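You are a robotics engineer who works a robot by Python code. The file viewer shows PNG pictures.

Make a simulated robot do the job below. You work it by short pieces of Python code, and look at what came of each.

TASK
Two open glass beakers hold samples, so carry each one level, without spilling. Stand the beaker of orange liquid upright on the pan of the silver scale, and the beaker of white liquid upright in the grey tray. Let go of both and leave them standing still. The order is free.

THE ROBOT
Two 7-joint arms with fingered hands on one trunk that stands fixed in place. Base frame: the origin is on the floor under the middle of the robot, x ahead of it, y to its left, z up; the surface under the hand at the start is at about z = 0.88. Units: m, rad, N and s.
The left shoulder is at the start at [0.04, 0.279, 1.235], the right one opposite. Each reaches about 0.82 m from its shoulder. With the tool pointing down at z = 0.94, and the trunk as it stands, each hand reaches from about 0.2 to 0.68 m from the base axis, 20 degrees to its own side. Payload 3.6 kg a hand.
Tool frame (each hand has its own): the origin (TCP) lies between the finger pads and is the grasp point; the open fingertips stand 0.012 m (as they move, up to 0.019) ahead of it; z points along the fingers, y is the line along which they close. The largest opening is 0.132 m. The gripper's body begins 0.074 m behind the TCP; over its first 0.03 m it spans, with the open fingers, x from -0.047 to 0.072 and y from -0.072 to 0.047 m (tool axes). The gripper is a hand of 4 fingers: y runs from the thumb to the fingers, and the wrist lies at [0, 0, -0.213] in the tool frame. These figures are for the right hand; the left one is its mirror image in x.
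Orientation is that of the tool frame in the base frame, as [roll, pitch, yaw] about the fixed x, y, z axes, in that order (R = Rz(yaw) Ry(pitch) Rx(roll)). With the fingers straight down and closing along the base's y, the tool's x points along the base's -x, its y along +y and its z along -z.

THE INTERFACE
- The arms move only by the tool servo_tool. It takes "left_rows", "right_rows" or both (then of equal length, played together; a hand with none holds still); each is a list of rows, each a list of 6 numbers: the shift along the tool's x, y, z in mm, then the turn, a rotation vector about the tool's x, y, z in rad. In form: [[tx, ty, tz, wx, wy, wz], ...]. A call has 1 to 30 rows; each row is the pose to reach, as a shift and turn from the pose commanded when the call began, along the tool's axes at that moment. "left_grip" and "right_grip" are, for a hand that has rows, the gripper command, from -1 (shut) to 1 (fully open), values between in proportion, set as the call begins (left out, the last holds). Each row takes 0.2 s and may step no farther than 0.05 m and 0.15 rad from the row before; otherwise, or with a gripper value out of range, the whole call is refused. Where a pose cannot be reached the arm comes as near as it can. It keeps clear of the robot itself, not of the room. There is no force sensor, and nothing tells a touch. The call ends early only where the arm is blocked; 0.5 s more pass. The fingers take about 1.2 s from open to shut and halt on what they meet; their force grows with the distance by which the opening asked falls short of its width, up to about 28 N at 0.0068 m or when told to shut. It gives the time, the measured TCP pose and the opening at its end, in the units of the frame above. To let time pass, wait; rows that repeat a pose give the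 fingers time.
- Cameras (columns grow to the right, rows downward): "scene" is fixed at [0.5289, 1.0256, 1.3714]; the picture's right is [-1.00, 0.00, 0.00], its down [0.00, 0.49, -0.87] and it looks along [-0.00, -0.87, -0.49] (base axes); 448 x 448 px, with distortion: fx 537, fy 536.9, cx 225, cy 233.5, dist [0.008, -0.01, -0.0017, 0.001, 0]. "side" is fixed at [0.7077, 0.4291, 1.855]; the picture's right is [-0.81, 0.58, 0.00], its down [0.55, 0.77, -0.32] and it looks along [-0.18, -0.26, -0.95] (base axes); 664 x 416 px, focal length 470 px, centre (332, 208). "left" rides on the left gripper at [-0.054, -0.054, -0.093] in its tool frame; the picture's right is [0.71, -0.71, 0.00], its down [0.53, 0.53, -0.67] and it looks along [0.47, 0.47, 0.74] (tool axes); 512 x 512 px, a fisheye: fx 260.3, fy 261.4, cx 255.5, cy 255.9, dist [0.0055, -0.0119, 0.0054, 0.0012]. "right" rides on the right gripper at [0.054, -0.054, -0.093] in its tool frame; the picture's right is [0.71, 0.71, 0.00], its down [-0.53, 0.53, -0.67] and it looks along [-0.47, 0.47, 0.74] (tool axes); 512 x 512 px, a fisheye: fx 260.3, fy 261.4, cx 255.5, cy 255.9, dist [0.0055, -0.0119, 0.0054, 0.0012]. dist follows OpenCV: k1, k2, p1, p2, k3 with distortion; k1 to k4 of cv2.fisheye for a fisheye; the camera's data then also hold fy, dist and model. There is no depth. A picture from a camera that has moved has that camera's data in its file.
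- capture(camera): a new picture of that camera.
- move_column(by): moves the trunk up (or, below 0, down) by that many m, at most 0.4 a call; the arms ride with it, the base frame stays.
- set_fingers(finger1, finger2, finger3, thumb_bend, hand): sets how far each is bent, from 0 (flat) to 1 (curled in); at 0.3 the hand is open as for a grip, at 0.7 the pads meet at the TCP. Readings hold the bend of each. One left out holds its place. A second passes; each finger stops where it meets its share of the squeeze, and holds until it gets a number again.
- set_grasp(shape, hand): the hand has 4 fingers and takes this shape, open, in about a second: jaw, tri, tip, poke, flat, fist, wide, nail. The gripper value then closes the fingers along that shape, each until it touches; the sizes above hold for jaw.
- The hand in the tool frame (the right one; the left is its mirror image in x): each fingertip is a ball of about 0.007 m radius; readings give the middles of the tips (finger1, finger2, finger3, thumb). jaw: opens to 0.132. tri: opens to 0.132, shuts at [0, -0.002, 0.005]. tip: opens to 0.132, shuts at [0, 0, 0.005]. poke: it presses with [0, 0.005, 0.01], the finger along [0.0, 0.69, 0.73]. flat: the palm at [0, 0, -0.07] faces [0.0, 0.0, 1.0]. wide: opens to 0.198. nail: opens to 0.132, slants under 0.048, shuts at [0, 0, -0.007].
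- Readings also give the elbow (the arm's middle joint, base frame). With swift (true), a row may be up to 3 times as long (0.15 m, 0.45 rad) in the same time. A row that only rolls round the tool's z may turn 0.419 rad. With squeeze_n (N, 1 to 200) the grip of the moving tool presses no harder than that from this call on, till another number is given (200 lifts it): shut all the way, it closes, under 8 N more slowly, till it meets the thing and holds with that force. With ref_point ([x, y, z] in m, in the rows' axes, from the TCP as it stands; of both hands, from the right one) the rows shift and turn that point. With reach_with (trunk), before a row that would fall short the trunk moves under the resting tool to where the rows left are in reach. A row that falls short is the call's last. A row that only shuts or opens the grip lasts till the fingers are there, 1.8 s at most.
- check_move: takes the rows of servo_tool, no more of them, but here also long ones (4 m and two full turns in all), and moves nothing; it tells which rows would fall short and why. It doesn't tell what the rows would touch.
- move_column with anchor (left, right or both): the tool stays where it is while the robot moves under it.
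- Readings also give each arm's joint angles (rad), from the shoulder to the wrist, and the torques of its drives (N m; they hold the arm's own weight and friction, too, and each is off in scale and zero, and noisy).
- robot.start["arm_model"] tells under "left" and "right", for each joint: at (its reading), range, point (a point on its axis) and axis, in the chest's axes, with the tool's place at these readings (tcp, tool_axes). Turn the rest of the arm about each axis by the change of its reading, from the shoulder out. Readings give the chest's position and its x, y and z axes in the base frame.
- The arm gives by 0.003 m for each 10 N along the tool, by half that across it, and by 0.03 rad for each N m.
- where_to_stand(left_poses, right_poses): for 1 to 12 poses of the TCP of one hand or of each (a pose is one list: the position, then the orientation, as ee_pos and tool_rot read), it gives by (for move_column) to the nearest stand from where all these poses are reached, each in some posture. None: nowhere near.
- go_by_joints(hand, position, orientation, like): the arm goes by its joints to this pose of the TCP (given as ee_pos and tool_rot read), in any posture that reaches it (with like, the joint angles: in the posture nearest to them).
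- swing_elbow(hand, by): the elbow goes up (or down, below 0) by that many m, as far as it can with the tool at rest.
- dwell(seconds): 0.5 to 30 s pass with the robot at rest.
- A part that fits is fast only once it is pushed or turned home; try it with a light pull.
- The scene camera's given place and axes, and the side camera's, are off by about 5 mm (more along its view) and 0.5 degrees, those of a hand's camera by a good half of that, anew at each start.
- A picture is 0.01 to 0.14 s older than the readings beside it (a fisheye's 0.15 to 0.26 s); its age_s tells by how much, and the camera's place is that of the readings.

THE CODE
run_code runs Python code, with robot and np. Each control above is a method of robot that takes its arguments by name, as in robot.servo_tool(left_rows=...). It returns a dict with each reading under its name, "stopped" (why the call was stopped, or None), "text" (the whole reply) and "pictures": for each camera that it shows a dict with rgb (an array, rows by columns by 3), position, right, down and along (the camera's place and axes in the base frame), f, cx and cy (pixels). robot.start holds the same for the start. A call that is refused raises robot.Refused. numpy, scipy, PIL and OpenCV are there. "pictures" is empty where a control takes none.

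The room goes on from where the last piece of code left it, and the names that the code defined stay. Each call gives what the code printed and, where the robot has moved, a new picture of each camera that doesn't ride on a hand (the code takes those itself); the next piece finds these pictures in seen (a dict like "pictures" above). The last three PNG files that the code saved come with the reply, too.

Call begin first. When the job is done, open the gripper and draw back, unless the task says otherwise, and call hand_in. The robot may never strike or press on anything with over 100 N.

Request:
begin()

```text
The code runs in /workdir/runs/start0.
time: 0.0
left_ee_pos: [0.4318, 0.4043, 1.1408]
left_tool_rot: [3.141, -0.003, -3.138]
left_opening: 0.132
left_shape: jaw
left_bend: [0.3, 0.3, 0.3, 0.3]
left_fingertips: [[-0.0726, -0.0001, 0.0049], [-0.0004, 0.0725, 0.0054], [0.0732, 0.0004, 0.0054], [-0.0004, -0.0727, 0.0044]]
left_joint angles: [1.126, 1.381, -0.707, 1.765, -1.44, 1.88, -0.906]
left_joint torques: [10.92, 6.34, 6.02, -0.29, 0.04, -0.07, 0.1]
left_elbow: [0.1977, 0.5493, 1.267]
right_ee_pos: [0.4191, 0.0108, 1.0952]
right_tool_rot: [-3.142, -0.004, -3.14]
right_opening: 0.1317
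right_shape: jaw
right_bend: [0.3, 0.3, 0.3, 0.3]
right_fingertips: [[0.0723, 0.0, 0.0053], [-0.0007, 0.0718, 0.0053], [-0.0721, 0.0, 0.0052], [-0.0001, -0.0732, 0.0049]]
right_joint angles: [1.429, 0.257, -0.857, 1.504, 1.37, -1.969, -0.141]
right_joint torques: [16.67, 3.52, 4.56, 1.7, 0.01, -0.01, -0.28]
right_elbow: [0.3509, -0.2507, 1.2036]
trunk travel left (down, up): [-0.5, 0.176]
chest position: [0.003, -0.0001, 1.2234]
chest axes: [[0.9999, 0.0004, -0.011], [-0.0004, 1.0, -0.0001], [0.011, 0.0001, 0.9999]]
at 0 s; pictures: scene, side
```

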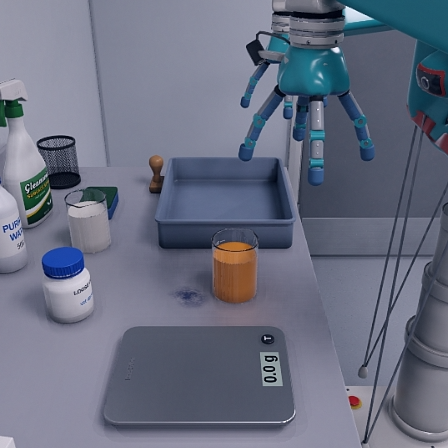

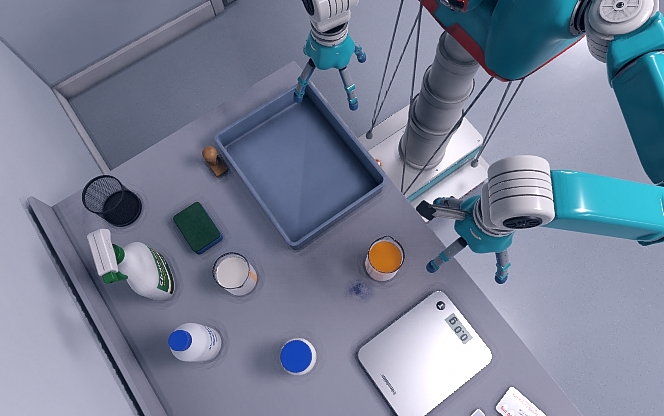

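```python
import cv2, json
from PIL import Image
print(robot.start.keys())
for k,v in robot.start.items():
    if k not in('pictures','text'): print(k, v)
for c,p in robot.start['pictures'].items():
    print(c,{k:v for k,v in p.items() if k!='rgb'})
def save(p,name,s=2,box=None):
    im=p['rgb']
    if box: im=im[box[1]:box[3],box[0]:box[2]]
    im=cv2.resize(im,None,fx=s,fy=s,interpolation=cv2.INTER_CUBIC)
    Image.fromarray(im).save(name)
S0=robot.start['pictures']
save(S0['scene'],'scene.png',2.5)
save(S0['side'],'side.png',2.2)
L=robot.capture(camera='left')['pictures']['left']
R_=robot.capture(camera='right')['pictures']['right']
print({k:v for k,v in L.items() if k!='rgb'})
Image.fromarray(cv2.resize(np.hstack([L['rgb'],R_['rgb']]),None,fx=1.6,fy=1.6,interpolation=cv2.INTER_CUBIC)).save('hands.png')
```

```text
dict_keys(['stopped', 'text', 'time', 'left_ee_pos', 'left_tool_rot', 'left_opening', 'left_shape', 'left_bend', 'left_fingertips', 'left_joint angles', 'left_joint torques', 'left_elbow', 'right_ee_pos', 'right_tool_rot', 'right_opening', 'right_shape', 'right_bend', 'right_fingertips', 'right_joint angles', 'right_joint torques', 'right_elbow', 'trunk travel left (down, up)', 'chest position', 'chest axes', 'pictures', 'arm_model'])
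stopped None
time 0.0
left_ee_pos [0.4318, 0.4043, 1.1408]
left_tool_rot [3.141, -0.003, -3.138]
left_opening 0.132
left_shape jaw
left_bend [0.3, 0.3, 0.3, 0.3]
left_fingertips [[-0.0726, -0.0001, 0.0049], [-0.0004, 0.0725, 0.0054], [0.0732, 0.0004, 0.0054], [-0.0004, -0.0727, 0.0044]]
left_joint angles [1.126, 1.381, -0.707, 1.765, -1.44, 1.88, -0.906]
left_joint torques [10.92, 6.34, 6.02, -0.29, 0.04, -0.07, 0.1]
left_elbow [0.1977, 0.5493, 1.267]
right_ee_pos [0.4191, 0.0108, 1.0952]
right_tool_rot [-3.142, -0.004, -3.14]
right_opening 0.1317
right_shape jaw
right_bend [0.3, 0.3, 0.3, 0.3]
right_fingertips [[0.0723, 0.0, 0.0053], [-0.0007, 0.0718, 0.0053], [-0.0721, 0.0, 0.0052], [-0.0001, -0.0732, 0.0049]]
right_joint angles [1.429, 0.257, -0.857, 1.504, 1.37, -1.969, -0.141]
right_joint torques [16.67, 3.52, 4.56, 1.7, 0.01, -0.01, -0.28]
right_elbow [0.3509, -0.2507, 1.2036]
trunk travel left (down, up) [-0.5, 0.176]
chest position [0.003, -0.0001, 1.2234]
chest axes [[0.9999, 0.0004, -0.011], [-0.0004, 1.0, -0.0001], [0.011, 0.0001, 0.9999]]
arm_model {'left': {'at': [1.12591, 1.38108, -0.70633, 1.76418, -1.44042, 1.8792, -0.90565], 'range': [[-1.15192, 2.96706], [-0.40143, 2.56563], [-2.56563, 2.56563], [0.03491, 2.51327], [-2.86234, 2.86234], [-2.00713, 2.00713], [-3.00197, 3.00197]], 'point': [[0.0189, 0.2145, 0.0015], [0.037, 0.2792, 0.0125], [0.0767, 0.3637, 0.0188], [0.1941, 0.5486, 0.0433], [0.2798, 0.5179, 0.0758], [0.426, 0.4028, 0.1369], [0.4266, 0.4028, 0.0819]], 'axis': [[0.0003, -0.9553, -0.2956], [0.4295, -0.2668, 0.8627], [-0.4245, -0.9029, -0.0679], [0.3275, -0.0832, -0.9412], [-0.7468, 0.5875, -0.3118], [0.6165, 0.7873, 0.0068], [-0.011, 0.0, 0.9999]], 'slides': [False, False, False, False, False, False, False], 'tcp': [0.4284, 0.4028, -0.076],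 'tool_axes': [[-0.9999, -0.0007, -0.011], [-0.0007, 1.0, 0.0], [0.011, 0.0, -0.9999]]}, 'right': {'at': [1.43012, 0.25639, -0.85731, 1.50395, 1.37096, -1.96943, -0.14085], 'range': [[-1.15192, 2.96706], [-0.40143, 2.56563], [-2.56563, 2.56563], [0.03491, 2.51327], [-2.86234, 2.86234], [-2.00713, 2.00713], [-3.00197, 3.00197]], 'point': [[0.0189, -0.2147, 0.0015], [0.0388, -0.2776, 0.018], [0.1314, -0.2776, 0.0044], [0.3491, -0.2508, -0.0158], [0.3893, -0.1685, 0.0151], [0.4138, 0.0102, 0.0914], [0.4144, 0.0102, 0.0364]], 'axis': [[-0.0003, -0.9554, 0.2955], [-0.1394, -0.2925, -0.946], [0.9893, 0.0002, -0.1458], [0.1334, -0.4047, 0.9047], [0.1248, 0.9124, 0.3898], [0.9901, -0.14, 0.0108], [0.0109, 0.0002, -0.9999]], 'slides': [False, False, False, False, False, False, False], 'tcp': [0.4161, 0.0102, -0.1215], 'tool_axes': [[-0.9999, -0.0004, -0.0109], [-0.0004, 1.0, 0.0002], [0.0109, 0.0002, -0.9999]]}}
scene {'position': array([0.5289, 1.0256, 1.3714]), 'right': array([-1.e+00,  5.e-04,  0.e+00]), 'down': array([ 2.000e-04,  4.851e-01, -8.745e-01]), 'along': array([-4.000e-04, -8.745e-01, -4.851e-01]), 'f': 537.0, 'cx': 225.0, 'cy': 233.5, 'fy': 536.9, 'dist': array([ 0.008 , -0.01  , -0.0017,  0.001 ,  0.    ]), 'model': 'radial', 'age_s': 0.08}
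right {'position': array([ 0.3649, -0.044 ,  1.1878]), 'right': array([-0.7075,  0.7067,  0.0022]), 'down': array([0.5273, 0.5258, 0.6675]), 'along': array([ 0.4705,  0.4734, -0.7446]), 'f': 260.3, 'cx': 255.5, 'cy': 255.9, 'fy': 261.4, 'dist': array([ 0.0055, -0.0119,  0.0054,  0.0012]), 'model': 'fisheye', 'age_s': 0.159}
left {'position': array([0.4852, 0.3484, 1.2342]), 'right': array([-0.7059, -0.7083,  0.0018]), 'down': array([-0.5253,  0.5252,  0.6695]), 'along': array([-0.4751,  0.4716, -0.7428]), 'f': 260.3, 'cx': 255.5, 'cy': 255.9, 'fy': 261.4, 'dist': array([ 0.0055, -0.0119,  0.0054,  0.0012]), 'model': 'fisheye', 'age_s': 0.192}
side {'position': array([0.7077, 0.4291, 1.855 ]), 'right': array([-0.8132,  0.582 ,  0.    ]), 'down': array([ 0.5518,  0.771 , -0.3179]), 'along': array([-0.185 , -0.2585, -0.9481]), 'f': 470.2, 'cx': 332.0, 'cy': 208.0, 'age_s': 0.068}
{'position': array([0.4852, 0.3484, 1.2342]), 'right': array([-0.7059, -0.7083,  0.0018]), 'down': array([-0.5253,  0.5252,  0.6695]), 'along': array([-0.4751,  0.4716, -0.7428]), 'f': 260.3, 'cx': 255.5, 'cy': 255.9, 'fy': 261.4, 'dist': array([ 0.0055, -0.0119,  0.0054,  0.0012]), 'model': 'fisheye', 'age_s': 0.192}
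at 0 s; pictures: scene.png, side.png, hands.png
```

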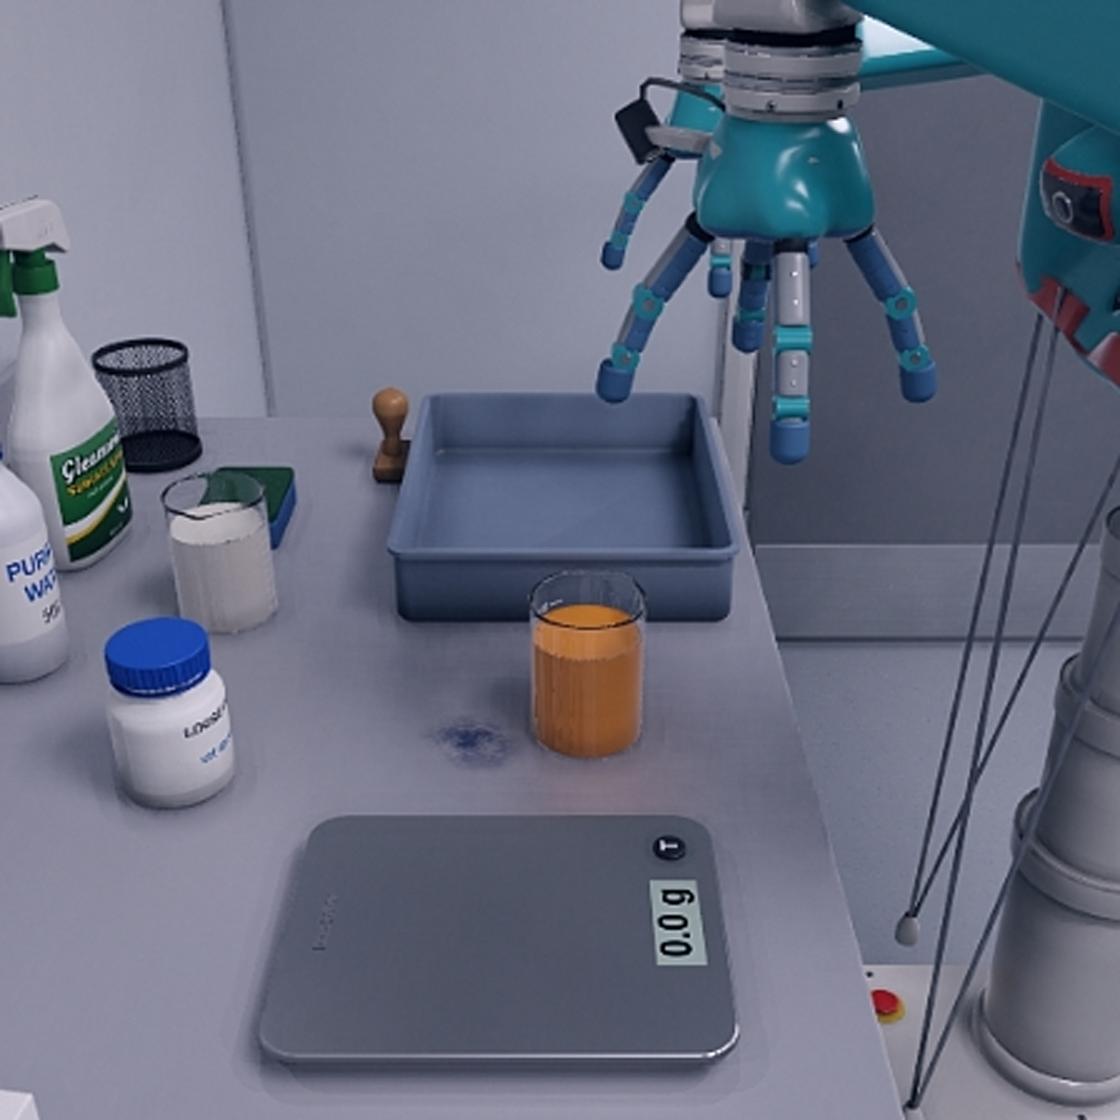

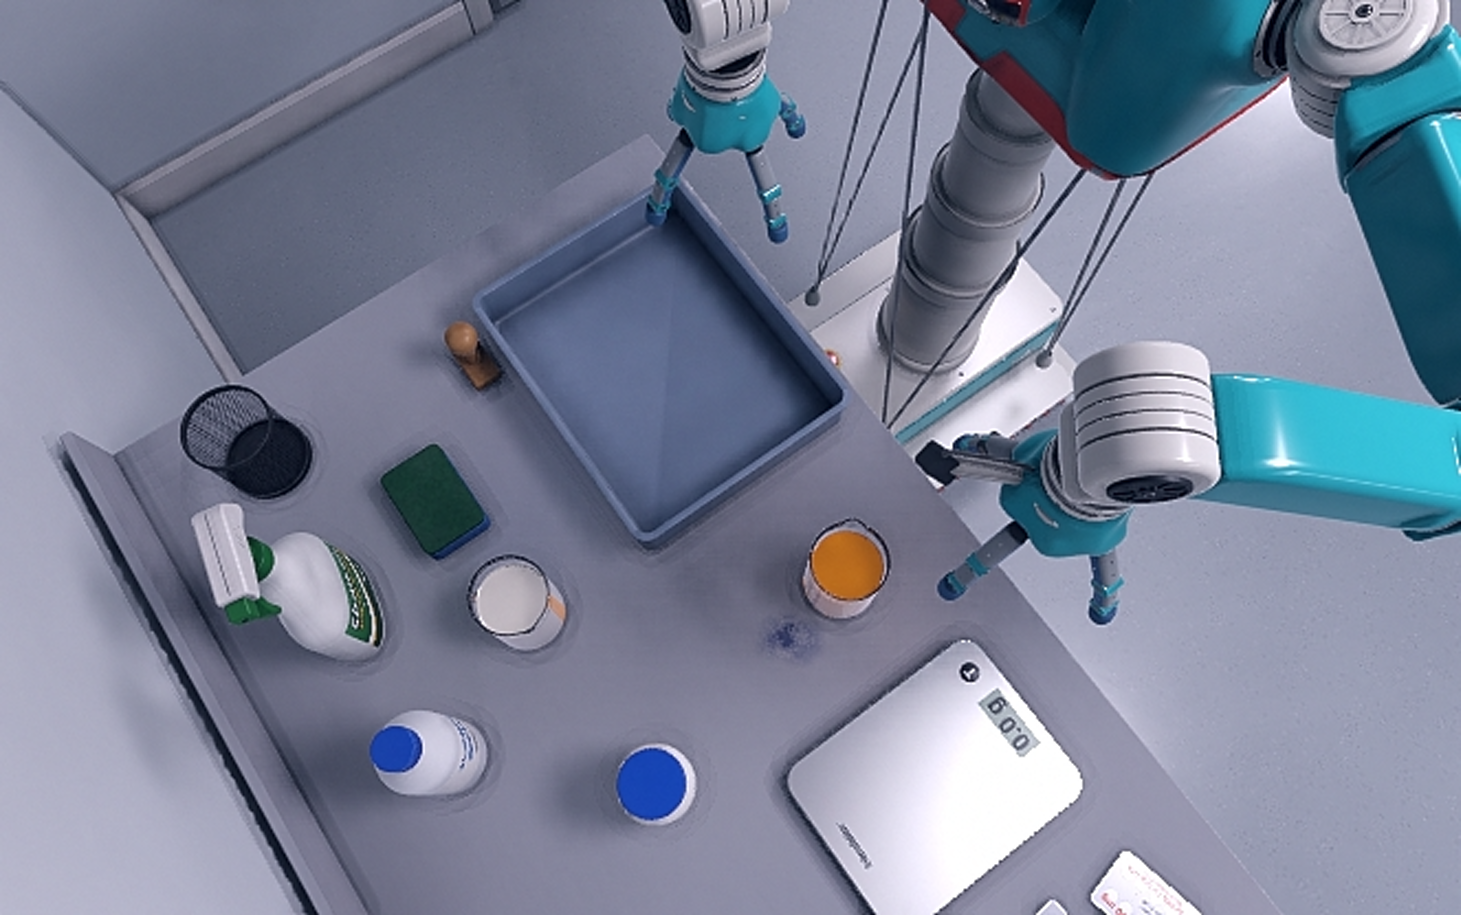

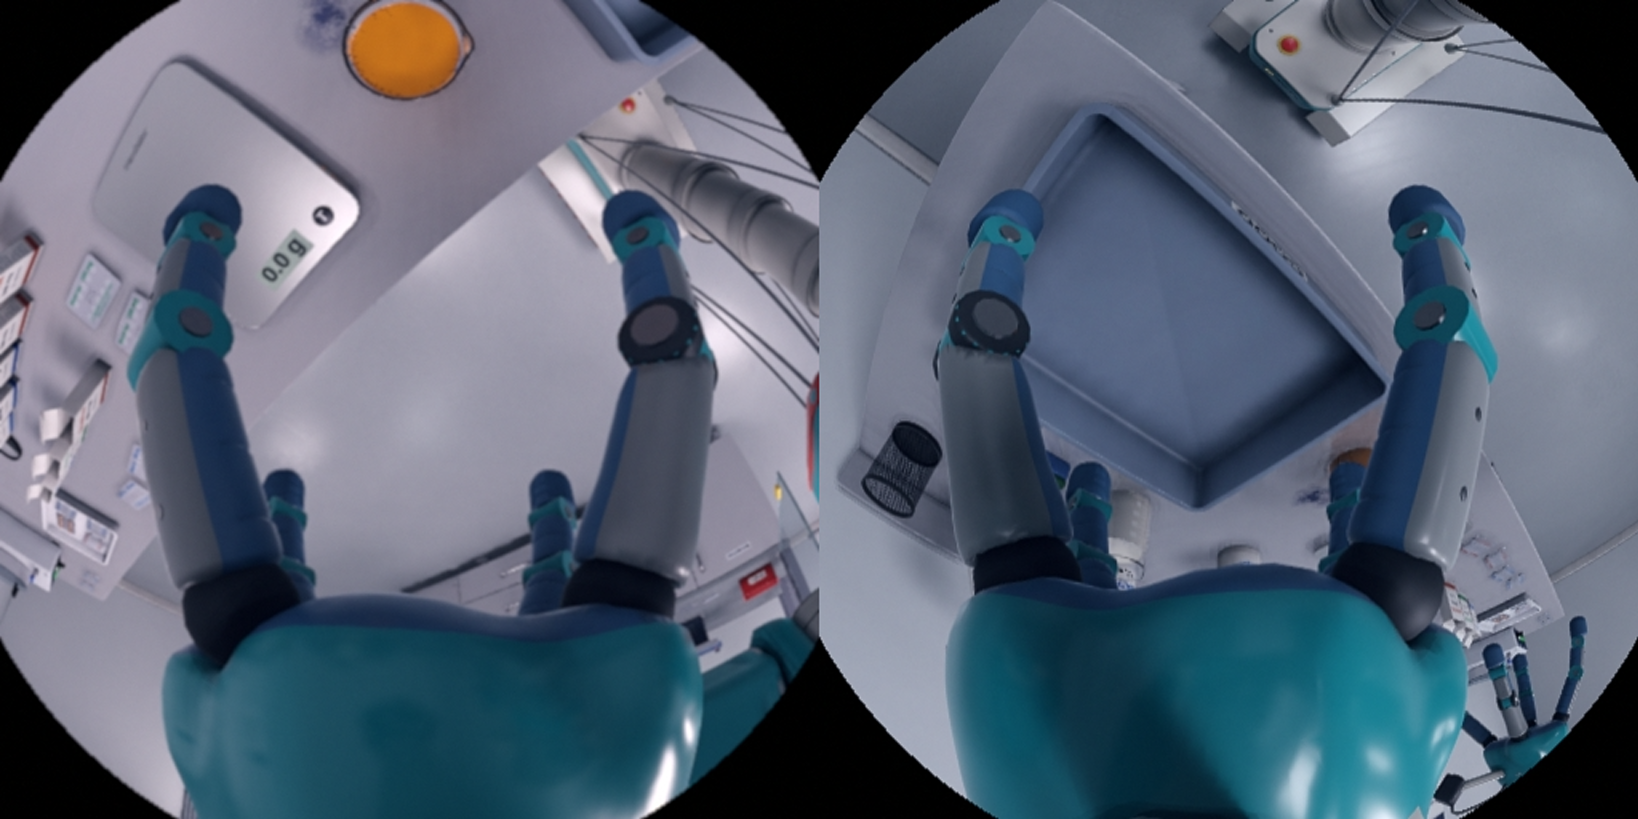

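```python
from scipy.spatial.transform import Rotation as Rot
from scipy.optimize import least_squares
def Kof(p): return np.array([[p['f'],0,p['cx']],[0,p.get('fy',p['f']),p['cy']],[0,0,1.]])
def Rof(p):
    M=np.array([p['right'],p['down'],p['along']],float).T
    u,_,vt=np.linalg.svd(M); return u@vt
def ray(p,uv):
    K=Kof(p); pt=np.array([[uv]],float)
    if p.get('model')=='fisheye':
        x=(uv[0]-p['cx'])/p['f']; y=(uv[1]-p['cy'])/p['fy']; td=np.hypot(x,y); t=td; k=p['dist']
        for i in range(20): t=td/(1+k[0]*t**2+k[1]*t**4+k[2]*t**6+k[3]*t**8)
        d=np.array([np.sin(t)*x/td,np.sin(t)*y/td,np.cos(t)])
    else:
        n=cv2.undistortPoints(pt,K,np.array(p.get('dist',np.zeros(5)),float))[0,0]
        d=np.array([n[0],n[1],1.]); d/=np.linalg.norm(d)
    return np.array(p['position'],float),Rof(p)@d
def proj(p,X):
    X=np.atleast_2d(np.array(X,float)); c=(X-np.array(p['position']))@Rof(p)
    if p.get('model')=='fisheye':
        r=np.hypot(c[:,0],c[:,1])+1e-12; t=np.arctan2(r,c[:,2]); k=p['dist']
        td=t*(1+k[0]*t**2+k[1]*t**4+k[2]*t**6+k[3]*t**8)
        return np.stack([p['cx']+p['f']*td*c[:,0]/r,p['cy']+p['fy']*td*c[:,1]/r],1)
    return cv2.projectPoints(c,np.zeros(3),np.zeros(3),Kof(p),np.array(p.get('dist',np.zeros(5)),float))[0][:,0]
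def onz(p,uv,z):
    o,d=ray(p,uv); return o+d*(z-o[2])/d[2]
def tri(*obs):
    A=np.zeros((3,3));b=np.zeros(3);rs=[]
    for p,uv in obs:
        o,d=ray(p,uv);M=np.eye(3)-np.outer(d,d);A+=M;b+=M@o;rs.append((o,M))
    X=np.linalg.solve(A,b); return X.round(4),[round(float(np.linalg.norm(M@(X-o))),4) for o,M in rs]
def crop(p,box,s,pts=None,grid=10):
    im=p['rgb'][box[1]:box[3],box[0]:box[2]]
    im=cv2.resize(im,None,fx=s,fy=s,interpolation=cv2.INTER_CUBIC).copy()
    if grid:
      for u in range((box[0]//grid+1)*grid,box[2],grid):
        x=int((u-box[0]+.5)*s); cv2.line(im,(x,0),(x,8),(255,255,0),1); cv2.putText(im,str(u),(x-12,20),0,.4,(255,255,0),1)
      for v in range((box[1]//grid+1)*grid,box[3],grid):
        y=int((v-box[1]+.5)*s); cv2.line(im,(0,y),(8,y),(255,255,0),1); cv2.putText(im,str(v),(10,y+4),0,.4,(255,255,0),1)
    if pts is not None:
        for u,v in proj(p,pts):
            cv2.circle(im,(int(round((u-box[0]+.5)*s)),int(round((v-box[1]+.5)*s))),1,(255,0,0),-1)
    return im
def sheet(ims,name):
    h=max(i.shape[0] for i in ims)
    Image.fromarray(np.hstack([np.pad(i,((0,h-i.shape[0]),(0,4),(0,0))) for i in ims])).save(name)
sc,sd=S0['scene'],S0['side']
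sheet([crop(sc,(195,218,275,312),8),crop(sd,(350,222,420,296),8)],'o.png')
sheet([crop(sc,(52,178,128,264),8),crop(sd,(200,238,272,308),8)],'w.png')
sheet([crop(L,(195,0,315,90),8)],'l.png')
print(tri((sc,(268,339)),(sd,(440,305)),(L,(201.5,134.5))))
```

```text
(array([0.4685, 0.462 , 0.8975]), [0.0025, 0.0044, 0.0019])
at 0 s; pictures: o.png, w.png, l.png
```

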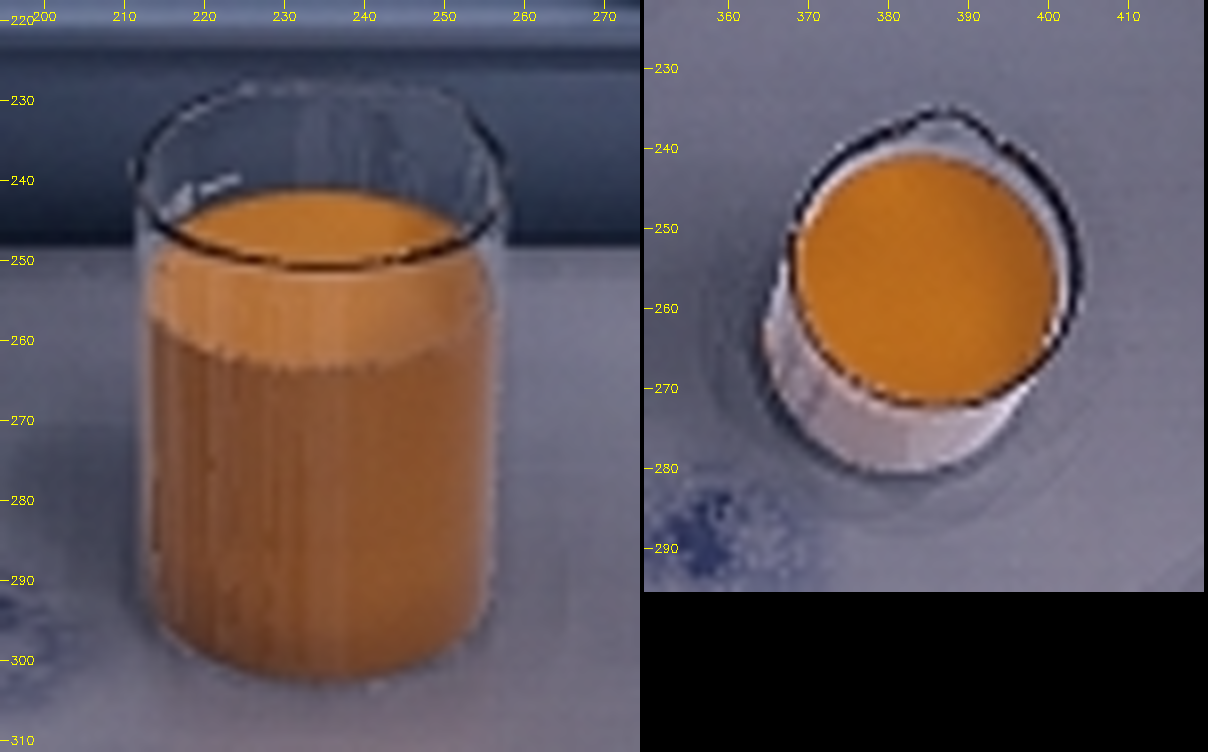

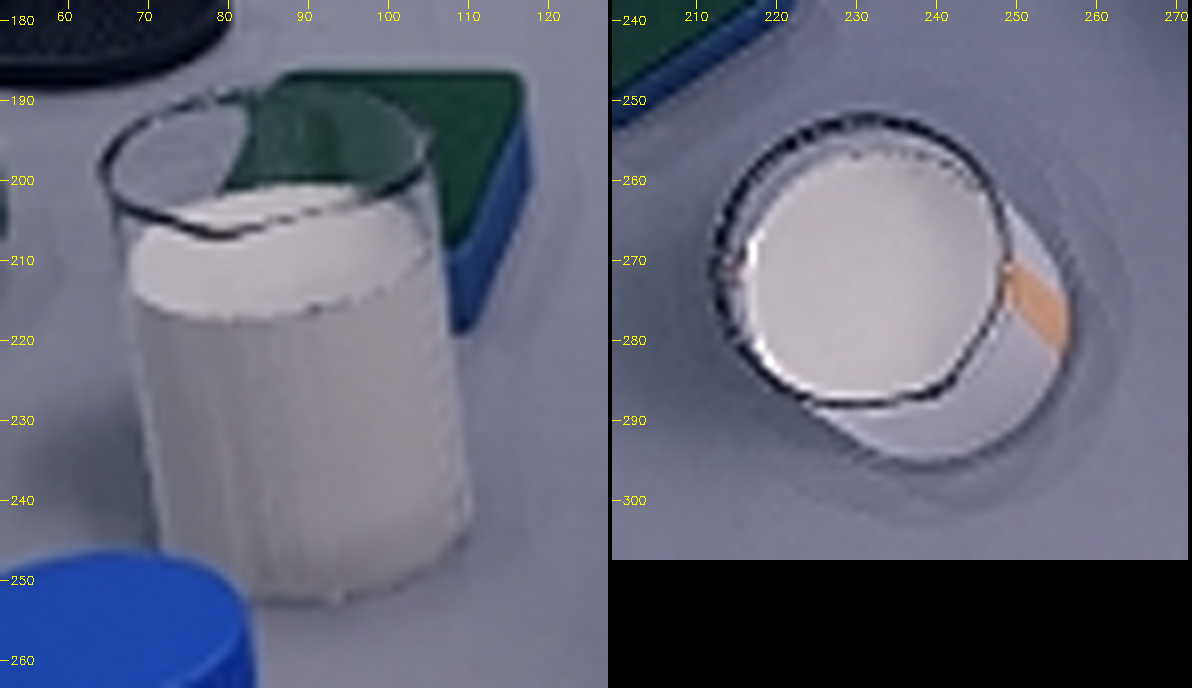

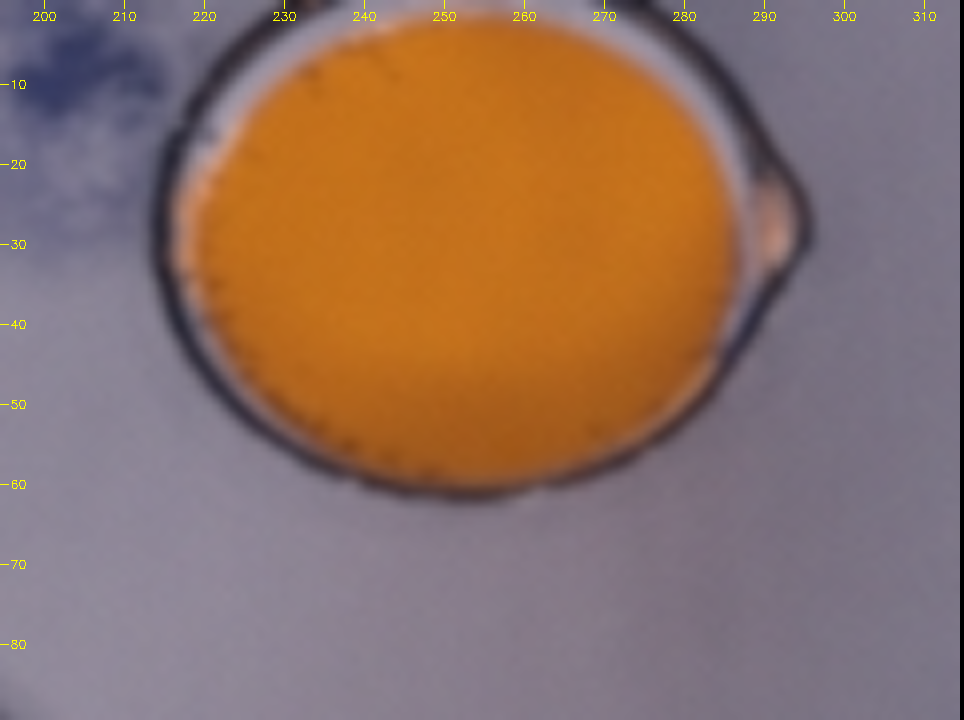

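```python
print('orange rim',tri((sc,(234.5,239.3)),(sd,(386,255))))
print('orange liq',tri((sc,(234.5,252.3)),(sd,(384.5,257)),(L,(252,30.5))))
print('orange base',tri((sc,(234.5,291)),(sd,(381,264))))
print('white rim',tri((sc,(84.8,197.3)),(sd,(231,270.3))))
print('white liq',tri((sc,(86.5,208.8)),(sd,(232.5,272.5))))
print('white base',tri((sc,(91,243)),(sd,(239.5,278.5))))
print('stain',tri((sc,(187,295.5)),(sd,(358,289)),(L,(203.5,8.5))))
def circ(c,r,n=60): 
    a=np.linspace(0,2*np.pi,n,endpoint=False); return np.array(c)+r*np.stack([np.cos(a),np.sin(a),0*a],1)
def fitrim(obs,x0):
    def f(x):
        out=[]
        for p,uvs in obs:
            for uv in uvs:
                P=onz(p,uv,x[2]); out.append(np.hypot(P[0]-x[0],P[1]-x[1])-x[3])
        return out
    r=least_squares(f,x0); return r.x.round(4),np.round(r.fun,4)
print(fitrim([(sc,[(211.7,240),(214,245),(222,249),(234,250.8),(246,249),(254,245),(257.3,239.5),(216,232.5),(226,228.7)]),(sd,[(368,254),(371,244),(377,239.5),(397,242),(403.5,255),(401,264),(394,270),(385,272.3),(375,269)]),(L,[(214.5,28),(220,10),(219,46),(232,56),(253,61),(274,57),(283,8)])],[.51,.27,.97,.035]))
print(fitrim([(sc,[(64.7,198.5),(67,194),(75,190.3),(67,203),(98,202),(104,199),(105,195.5)]),(sd,[(212.8,270),(216,260),(223,254),(231,252.5),(241,255),(247,262),(249,270),(217,281),(223,286.5),(230,288)])],[.78,.1,.97,.035]))
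# tray corners (top)
for a,b in [((156.5,219.5),(293,246)),((295,220),(385,181)),((280,157.5),(307,81)),((170,157.5),(215,136))]:
    print('tray',tri((sc,a),(sd,b)))
for a,b in [((126,328),(357,354)),((281,328),(439,290)),((296,421),(494,357))]:
    print('scale',tri((sc,a),(sd,b)))
print('pillcap',tri((sc,(63,260)),(sd,(296,356))))
print('water cap', onz(sd,(180,340),1.04), onz(sd,(200,344),.88))
print('spray head',tri((sc,(14,84)),(sd,(99,234))))
print('spray base',onz(sd,(155,275),.88),onz(sc,(32,218),.88))
```

```text
orange rim (array([0.5109, 0.3267, 0.9748]), [0.0036, 0.0036])
orange liq (array([0.5114, 0.3252, 0.9518]), [0.0031, 0.0045, 0.0018])
orange base (array([0.5097, 0.3248, 0.8794]), [0.0039, 0.0039])
white rim (array([0.7675, 0.1802, 0.9749]), [0.0042, 0.0042])
white liq (array([0.7683, 0.1789, 0.9519]), [0.0036, 0.0036])
white base (array([0.7681, 0.179 , 0.8827]), [0.0043, 0.0043])
stain (array([0.5834, 0.3377, 0.8813]), [0.005, 0.0067, 0.003])
(array([0.5118, 0.3249, 0.9739, 0.0343]), array([ 0.0025,  0.0037,  0.0027,  0.0014, -0.0009, -0.0023, -0.0027,
        0.0017,  0.0004, -0.0043, -0.0011,  0.0002,  0.004 ,  0.0038,
        0.0017, -0.0015, -0.0028, -0.0038, -0.0003,  0.001 , -0.    ,
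       -0.0016, -0.002 , -0.0002,  0.0005]))
(array([0.7661, 0.1797, 0.9776, 0.0348]), array([ 0.0042,  0.0033, -0.    ,  0.0067,  0.0001, -0.0008, -0.0051,
       -0.0027, -0.    ,  0.0014,  0.0011,  0.0017,  0.0013,  0.0015,
       -0.0056, -0.004 , -0.003 ]))
tray (array([0.6432, 0.201 , 0.9426]), [0.0039, 0.0039])
tray (array([0.4052, 0.1954, 0.9382]), [0.0014, 0.0014])
tray (array([ 0.4034, -0.097 ,  0.9422]), [0.0034, 0.0034])
tray (array([ 0.645 , -0.0987,  0.9419]), [0.0055, 0.0055])
scale (array([0.6604, 0.4412, 0.8993]), [0.0048, 0.0048])
scale (array([0.4485, 0.4373, 0.8957]), [0.0025, 0.0025])
scale (array([0.4456, 0.5998, 0.8951]), [0.0035, 0.0035])
pillcap (array([0.7541, 0.3793, 0.9705]), [0.0036, 0.0036])
water cap [0.89057831 0.24824138 1.04      ] [0.8978873  0.24265299 0.88      ]
spray head (array([0.8981, 0.0574, 1.1391]), [0.0065, 0.0065])
spray base [0.90372727 0.06818706 0.88      ] [0.91239301 0.07649882 0.88      ]
at 0 s; pictures: none, as the robot has not moved
```

```python
def RfromRPY(r): return Rot.from_euler('xyz',r).as_matrix()
def RPY(R): return [float(v) for v in Rot.from_matrix(R).as_euler('xyz')]
RD=np.diag([-1.,1,-1])
def Rz(a): return Rot.from_euler('z',a).as_matrix()
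def Ry(a): return Rot.from_euler('y',a).as_matrix()
def pose(p,R): return [float(v) for v in p]+RPY(R)
for hand in ['left','right']:
  for tilt in [0,10,20,30,45]:
    R=Ry(-np.radians(tilt))@RD
    ps=[pose([.768,.179,.945],R),pose([.768,.179,1.04],R),pose([.54,.08,1.04],R),pose([.54,.08,.95],R)]
    r=robot.where_to_stand(**{hand+'_poses':ps})
    print(hand,tilt,R[:,2].round(2),r['text'])
r=robot.where_to_stand(left_poses=[pose([.511,.325,.945],RD),pose([.511,.325,1.05],RD),pose([.57,.52,.96],RD),pose([.57,.52,1.05],RD)])
print(r)
```

```text
left 0 [ 0.  0. -1.] by: None
left 10 [ 0.17  0.   -0.98] by: None
left 20 [ 0.34  0.   -0.94] by: None
left 30 [ 0.5   0.   -0.87] by: None
left 45 [ 0.71  0.   -0.71] by: None
right 0 [ 0.  0. -1.] by: None
right 10 [ 0.17  0.   -0.98] by: None
right 20 [ 0.34  0.   -0.94] by: None
right 30 [ 0.5   0.   -0.87] by: None
right 45 [ 0.71  0.   -0.71] by: None
{'stopped': None, 'text': 'by: None', 'by': None, 'pictures': {}}
at 0 s; pictures: scene, side
```

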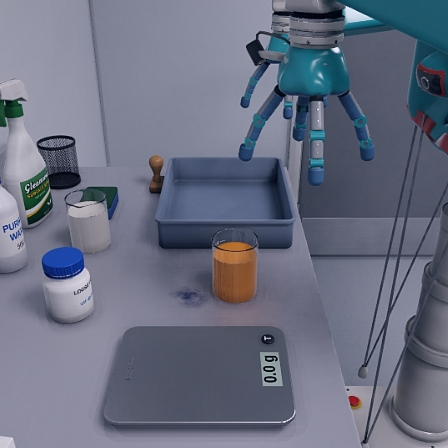

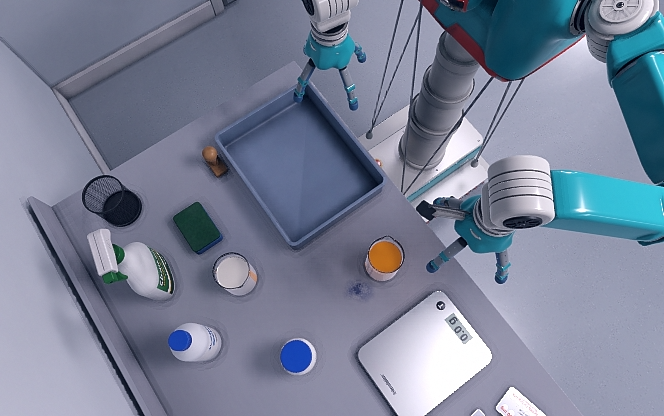

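```python
for p in [[.4318,.4043,1.1408],[.511,.325,.945],[.511,.325,1.05],[.57,.52,.96],[.55,.52,.96],[.55,.50,1.0],[.54,.08,.95]]:
    print(p,robot.where_to_stand(left_poses=[pose(p,RD)])['text'])
for tilt in [0,20,30,45,60,75,90]:
    R=Ry(-np.radians(tilt))@RD
    print(tilt,[robot.where_to_stand(**{h+'_poses':[pose([.768,.179,.94],R)]})['text'] for h in['left','right']])
AM=robot.start['arm_model']
for h in AM:
    P=np.array(AM[h]['point']); print(h,np.linalg.norm(np.diff(P,axis=0),axis=1), np.linalg.norm(P[5]-AM[h]['tcp']))
```

```text
[0.4318, 0.4043, 1.1408] by: 0.0
[0.511, 0.325, 0.945] by: 0.0
[0.511, 0.325, 1.05] by: 0.0
[0.57, 0.52, 0.96] by: None
[0.55, 0.52, 0.96] by: -0.1
[0.55, 0.5, 1.0] by: 0.0
[0.54, 0.08, 0.95] by: -0.1
0 ['by: None', 'by: None']
20 ['by: None', 'by: None']
30 ['by: None', 'by: None']
45 ['by: -0.2', 'by: None']
60 ['by: -0.3', 'by: None']
75 ['by: -0.3', 'by: None']
code5:6: UserWarning: Gimbal lock detected. Setting third angle to zero since it is not possible to uniquely determine all angles.
  print(tilt,[robot.where_to_stand(**{h+'_poses':[pose([.768,.179,.94],R)]})['text'] for h in['left','right']])
90 ['by: -0.3', 'by: None']
left [0.06807863 0.09357366 0.22038834 0.09666038 0.19584601 0.05500327] 0.21291352704795435
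right [0.06800493 0.09359338 0.22027158 0.09666509 0.19584593 0.05500327] 0.21291242331061846
at 0 s; pictures: scene, side
```

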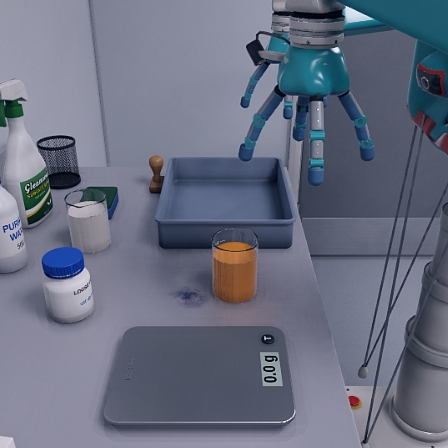

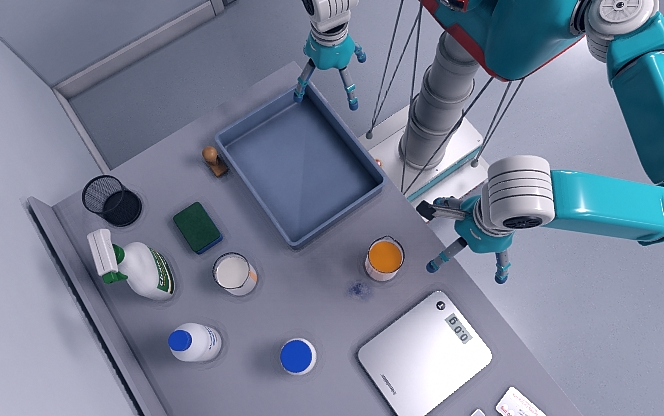

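```python
ST=dict(robot.start)
def upd(r):
    for k,v in r.items():
        if k not in('pictures','text'): ST[k]=v
    return r
def cur(h): return np.array(ST[h+'_ee_pos'],float),RfromRPY(ST[h+'_tool_rot'])
def fk(h,q):
    m=AM[h]; R=np.eye(3); t=np.zeros(3); pts=[]
    for i in range(7):
        a=np.array(m['axis'][i]); a=a/np.linalg.norm(a); p=np.array(m['point'][i])
        pts.append(R@p+t)
        Ri=Rot.from_rotvec(a*(q[i]-m['at'][i])).as_matrix()
        t=R@(p-Ri@p)+t; R=R@Ri
    return R@np.array(m['tcp'])+t, R@np.array(m['tool_axes']).T, np.array(pts)
def chest(dz=0): return np.array(ST['chest position'])+[0,0,dz],np.array(ST['chest axes']).T
def fkw(h,q,dz=0):
    c,C=chest(dz); p,R,pts=fk(h,q); return c+C@p,C@R,c+pts@C.T
def ik(h,p,R,q0,dz=0,elb=None):
    rg=np.array(AM[h]['range'])
    def f(q):
        pp,RR,pts=fkw(h,q,dz)
        e=[*(pp-p)*100,*Rot.from_matrix(RR.T@R).as_rotvec()*30,*(q-q0)*0.02]
        if elb is not None: e.append((pts[3][2]-elb)*5)
        return e
    r=least_squares(f,np.clip(q0,rg[:,0]+.021,rg[:,1]-.021),bounds=(rg[:,0]+.02,rg[:,1]-.02))
    pp,RR,pts=fkw(h,r.x,dz)
    return r.x,np.linalg.norm(pp-p),pts
def mj(s): return 10*s**3-15*s**4+6*s**5
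def mkrows(h,p1,R1=None,n=None,vmax=0.03,wmax=0.1):
    p0,R0=cur(h); p1=np.array(p1,float)
    dp=R0.T@(p1-p0); w=np.zeros(3) if R1 is None else Rot.from_matrix(R0.T@R1).as_rotvec()
    if n is None: n=int(min(30,max(4,np.ceil(1.6*np.linalg.norm(dp)/vmax),np.ceil(1.6*np.linalg.norm(w)/wmax))))
    s=(1-np.cos(np.pi*np.arange(1,n+1)/n))/2
    return [[float(x) for x in (*(dp*1000*k),*(w*k))] for k in s]
def rep(h):
    p,R=cur(h); print(h,'t',ST['time'],'pos',p.round(4),'z-axis',R[:,2].round(3),'y-axis',R[:,1].round(3),'open',ST[h+'_opening'],'elbow',ST[h+'_elbow'],'q',ST[h+'_joint angles'],'chest z',ST['chest position'][2],'stopped',ST['stopped'])
def go(h,p1,R1=None,n=None,vmax=0.03,wmax=0.1,**kw):
    rows=mkrows(h,p1,R1,n,vmax,wmax)
    r=upd(robot.servo_tool(**{h+'_rows':rows},**kw)); rep(h); return r
def chk(h,p1,R1=None,n=None):
    return robot.check_move(**{h+'_rows':mkrows(h,p1,R1,n)})['text']
def cap(c): return robot.capture(camera=c)['pictures'][c]
print(chk('right',[.33,-.35,1.2],RD))
print(chk('left',[.511,.325,1.06],RD))
q0=np.array(ST['left_joint angles'])
for dz in [0,-.05,-.1]:
  for p in [[.511,.325,.94],[.511,.325,1.0],[.55,.518,1.0],[.55,.518,.957],[.56,.52,.957]]:
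    q,e,pts=ik('left',np.array(p),RD,q0,dz); print(dz,p,q.round(2),round(e,4),pts[3].round(3))
print('wall',onz(sd,(100,75),0),onz(sd,(200,15),0),'bench corner',onz(sd,(295,61),.88),onz(sd,(54,206),.88),onz(sd,(575,410),.88))
```

```text
every row is in reach
right fingertips at the last pose, as now bent (base frame): [[0.256, -0.35, 1.196], [0.328, -0.278, 1.196], [0.4, -0.35, 1.196], [0.328, -0.423, 1.196]]
every row is in reach
left fingertips at the last pose, as now bent (base frame): [[0.583, 0.323, 1.056], [0.51, 0.396, 1.056], [0.437, 0.324, 1.056], [0.51, 0.25, 1.056]]
0 [0.511, 0.325, 0.94] [ 1.    0.96 -0.95  1.49 -1.81  1.57 -0.9 ] 0.0 [0.268 0.481 1.161]
0 [0.511, 0.325, 1.0] [ 1.09  1.   -0.91  1.53 -1.73  1.67 -0.88] 0.0 [0.271 0.485 1.189]
0 [0.55, 0.518, 1.0] [ 1.12  1.08 -0.92  0.92 -1.71  1.6  -1.53] 0.0 [0.261 0.5   1.208]
0 [0.55, 0.518, 0.957] [ 1.06  1.04 -0.93  0.89 -1.73  1.52 -1.55] 0.0 [0.262 0.495 1.189]
0 [0.56, 0.52, 0.957] [ 1.1   1.   -0.95  0.78 -1.73  1.52 -1.6 ] 0.0 [0.274 0.483 1.19 ]
-0.05 [0.511, 0.325, 0.94] [ 1.07  1.   -0.92  1.52 -1.74  1.65 -0.88] 0.0 [0.271 0.485 1.135]
-0.05 [0.511, 0.325, 1.0] [ 1.16  1.03 -0.88  1.53 -1.67  1.76 -0.87] 0.0 [0.275 0.485 1.163]
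-0.05 [0.55, 0.518, 1.0] [ 1.2   1.11 -0.91  0.92 -1.71  1.69 -1.53] 0.0 [0.263 0.5   1.182]
-0.05 [0.55, 0.518, 0.957] [ 1.13  1.09 -0.92  0.92 -1.71  1.61 -1.53] 0.0 [0.261 0.5   1.162]
-0.05 [0.56, 0.52, 0.957] [ 1.16  1.04 -0.94  0.83 -1.72  1.61 -1.58] 0.0 [0.272 0.488 1.163]
-0.1 [0.511, 0.325, 0.94] [ 1.15  1.02 -0.89  1.53 -1.68  1.74 -0.87] 0.0 [0.274 0.486 1.108]
-0.1 [0.511, 0.325, 1.0] [ 1.25  1.04 -0.85  1.5  -1.62  1.84 -0.87] 0.0 [0.28  0.482 1.137]
-0.1 [0.55, 0.518, 1.0] [ 1.3   1.12 -0.91  0.88 -1.71  1.78 -1.55] 0.0 [0.267 0.495 1.156]
-0.1 [0.55, 0.518, 0.957] [ 1.21  1.11 -0.91  0.92 -1.71  1.71 -1.54] 0.0 [0.263 0.499 1.135]
-0.1 [0.56, 0.52, 0.957] [ 1.25  1.07 -0.93  0.82 -1.72  1.7  -1.58] 0.0 [0.274 0.488 1.137]
wall [ 0.8376937  -1.22175439  0.        ] [ 2.92027942e-01 -1.24605044e+00  2.22044605e-16] bench corner [ 0.37049996 -0.19737821  0.88      ] [ 1.00988021 -0.1948531   0.88      ] [0.37672501 0.7648208  0.88      ]
at 0 s; pictures: scene, side
```

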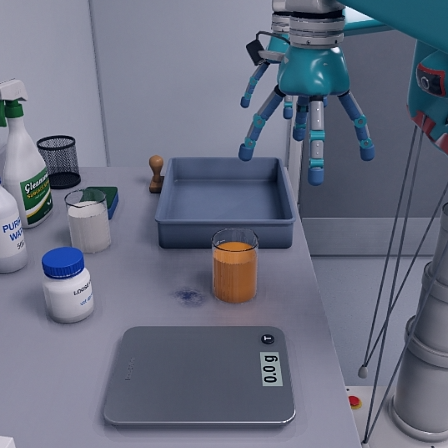

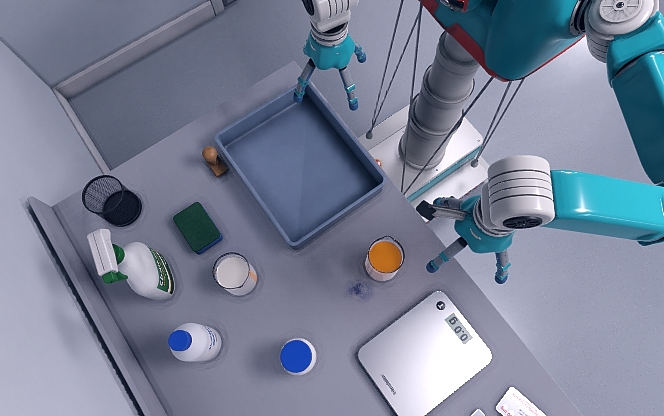

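```python
go('right',[.33,-.35,1.15],RD,vmax=.04)
go('left',[.511,.325,1.06],RD)
L1=cap('left'); sc1=cap('scene'); sd1=cap('side')
def tips(h):
    p,R=cur(h); return p+np.array(ST[h+'_fingertips'])@R.T
O=np.array([.511,.325,.975])
pts=np.vstack([circ(O,.0345),tips('left')])
sheet([crop(L1,(100,0,412,330),3,pts,20),crop(sc1,(160,100,310,312),4,pts,20)],'a.png')
```

```text
right t 4.2 pos [ 0.3255 -0.3505  1.1506] z-axis [-0.004  0.    -1.   ] y-axis [-0.004  1.     0.   ] open 0.1317 elbow [0.14, -0.5682, 1.3148] q [1.227, 1.623, -0.819, 2.224, 1.944, -1.705, -0.618] chest z 1.2285 stopped None
left t 6.3 pos [0.5107 0.3225 1.0597] z-axis [-0.003  0.001 -1.   ] y-axis [-0.004  1.     0.001] open 0.132 elbow [0.2752, 0.4898, 1.2317] q [1.216, 1.056, -0.96, 1.534, -1.62, 1.716, -0.86] chest z 1.2305 stopped None
at 6 s; pictures: scene, side, a.png
```

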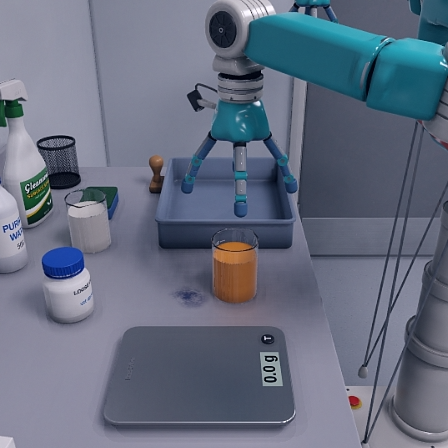

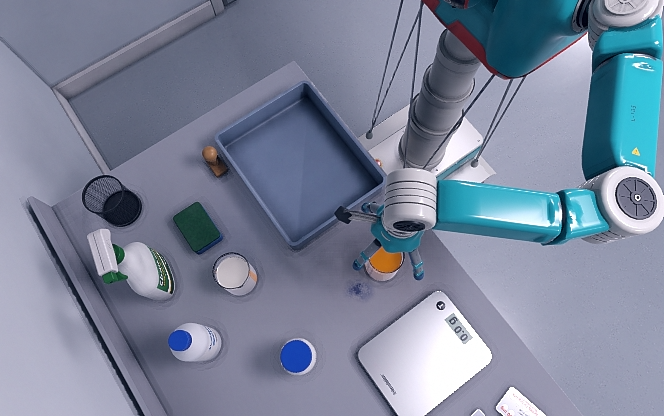

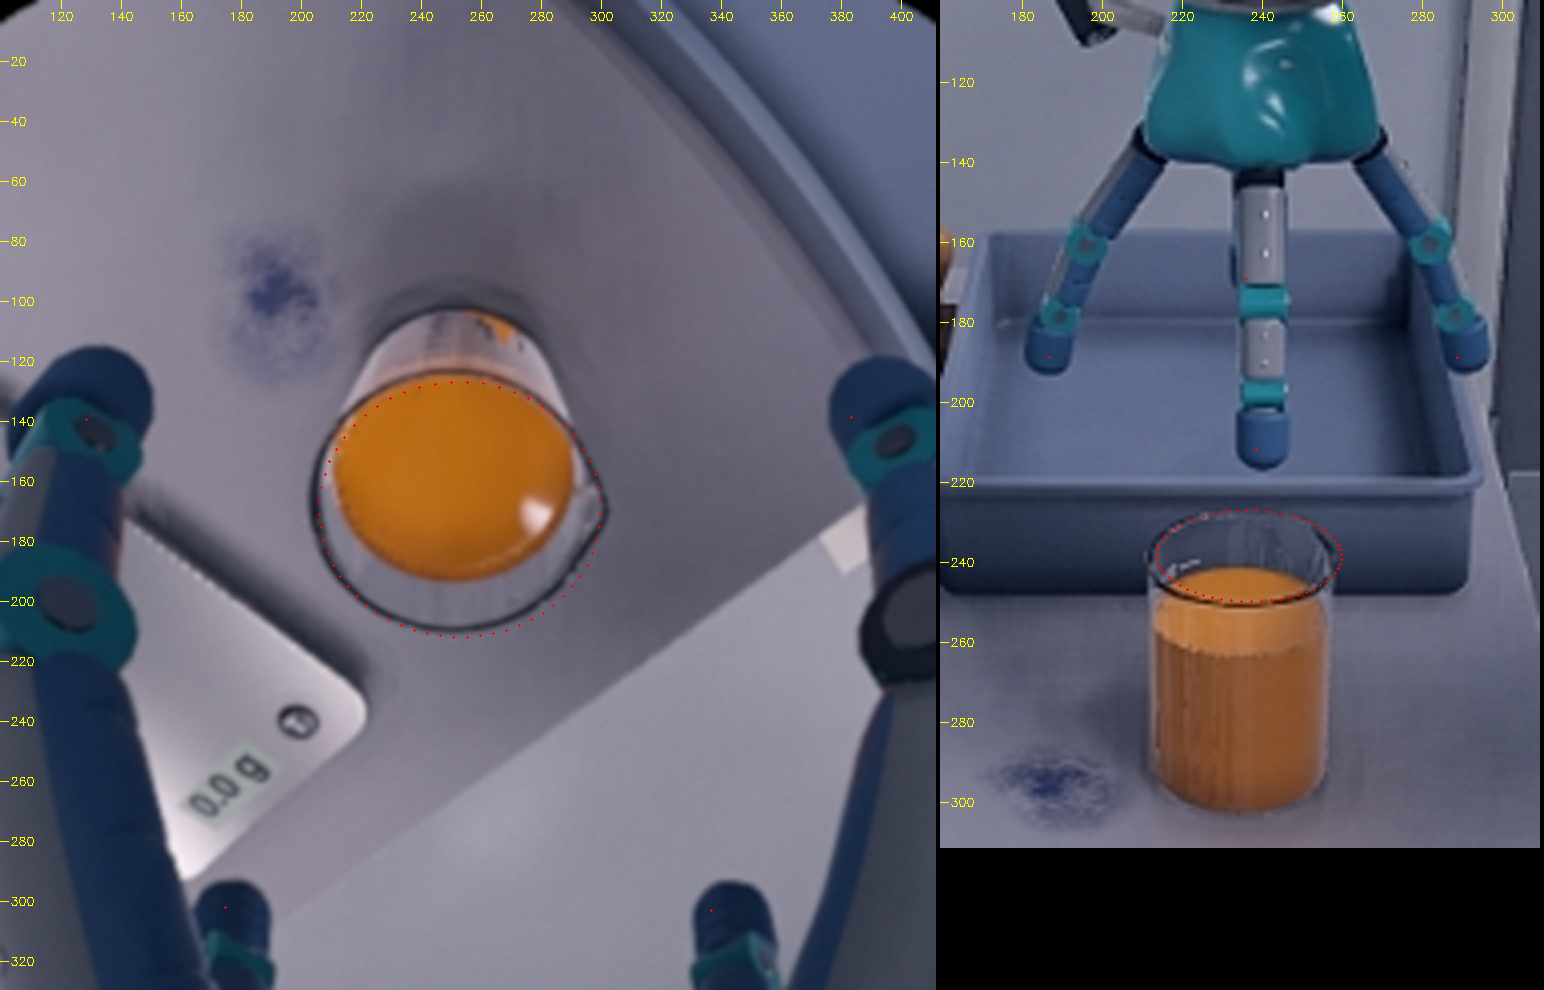

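```python
views=[]
def addview(p,h='left'):
    pp,R=cur(h); p=dict(p); p['tcp']=pp; p['Rt']=R; return p
L1=addview(L1); L0=dict(L); L0['tcp']=np.array(robot.start['left_ee_pos']); L0['Rt']=RfromRPY(robot.start['left_tool_rot'])
views=[L0,L1]; fixedv=[]
for p,a in [([.511,.325,1.03],1.2),([.53,.30,1.05],-.6),([.513,.325,1.02],0)]:
    go('left',p,Rz(a)@RD,wmax=.13); robot.dwell(seconds=.5)
    r=upd(robot.capture(camera='left')); views.append(addview(r['pictures']['left']))
    fixedv.append((cap('scene'),cap('side'),tips('left')))
sheet([crop(v,(100,40,412,330),2,circ([.514,.325,.975],.0345),20) for v in views[2:]],'a.png')
```

```text
left t 10.4 pos [0.5102 0.3239 1.0325] z-axis [ 0.001 -0.    -1.   ] y-axis [-0.929  0.37  -0.001] open 0.132 elbow [0.272, 0.4869, 1.2186] q [1.155, 1.042, -0.951, 1.539, -1.667, 1.677, 0.323] chest z 1.2305 stopped None
left t 15.7 pos [0.5303 0.3021 1.0498] z-axis [ 0.005  0.001 -1.   ] y-axis [0.562 0.827 0.004] open 0.132 elbow [0.2907, 0.4657, 1.2305] q [1.257, 0.976, -1.011, 1.449, -1.641, 1.686, -1.459] chest z 1.2305 stopped None
left t 18.1 pos [0.5128 0.3231 1.0193] z-axis [-0.001 -0.002 -1.   ] y-axis [-0.002  1.    -0.002] open 0.132 elbow [0.2733, 0.4882, 1.2195] q [1.164, 1.04, -1.0, 1.527, -1.66, 1.637, -0.871] chest z 1.2305 stopped None
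at 19 s; pictures: scene, side, a.png
```

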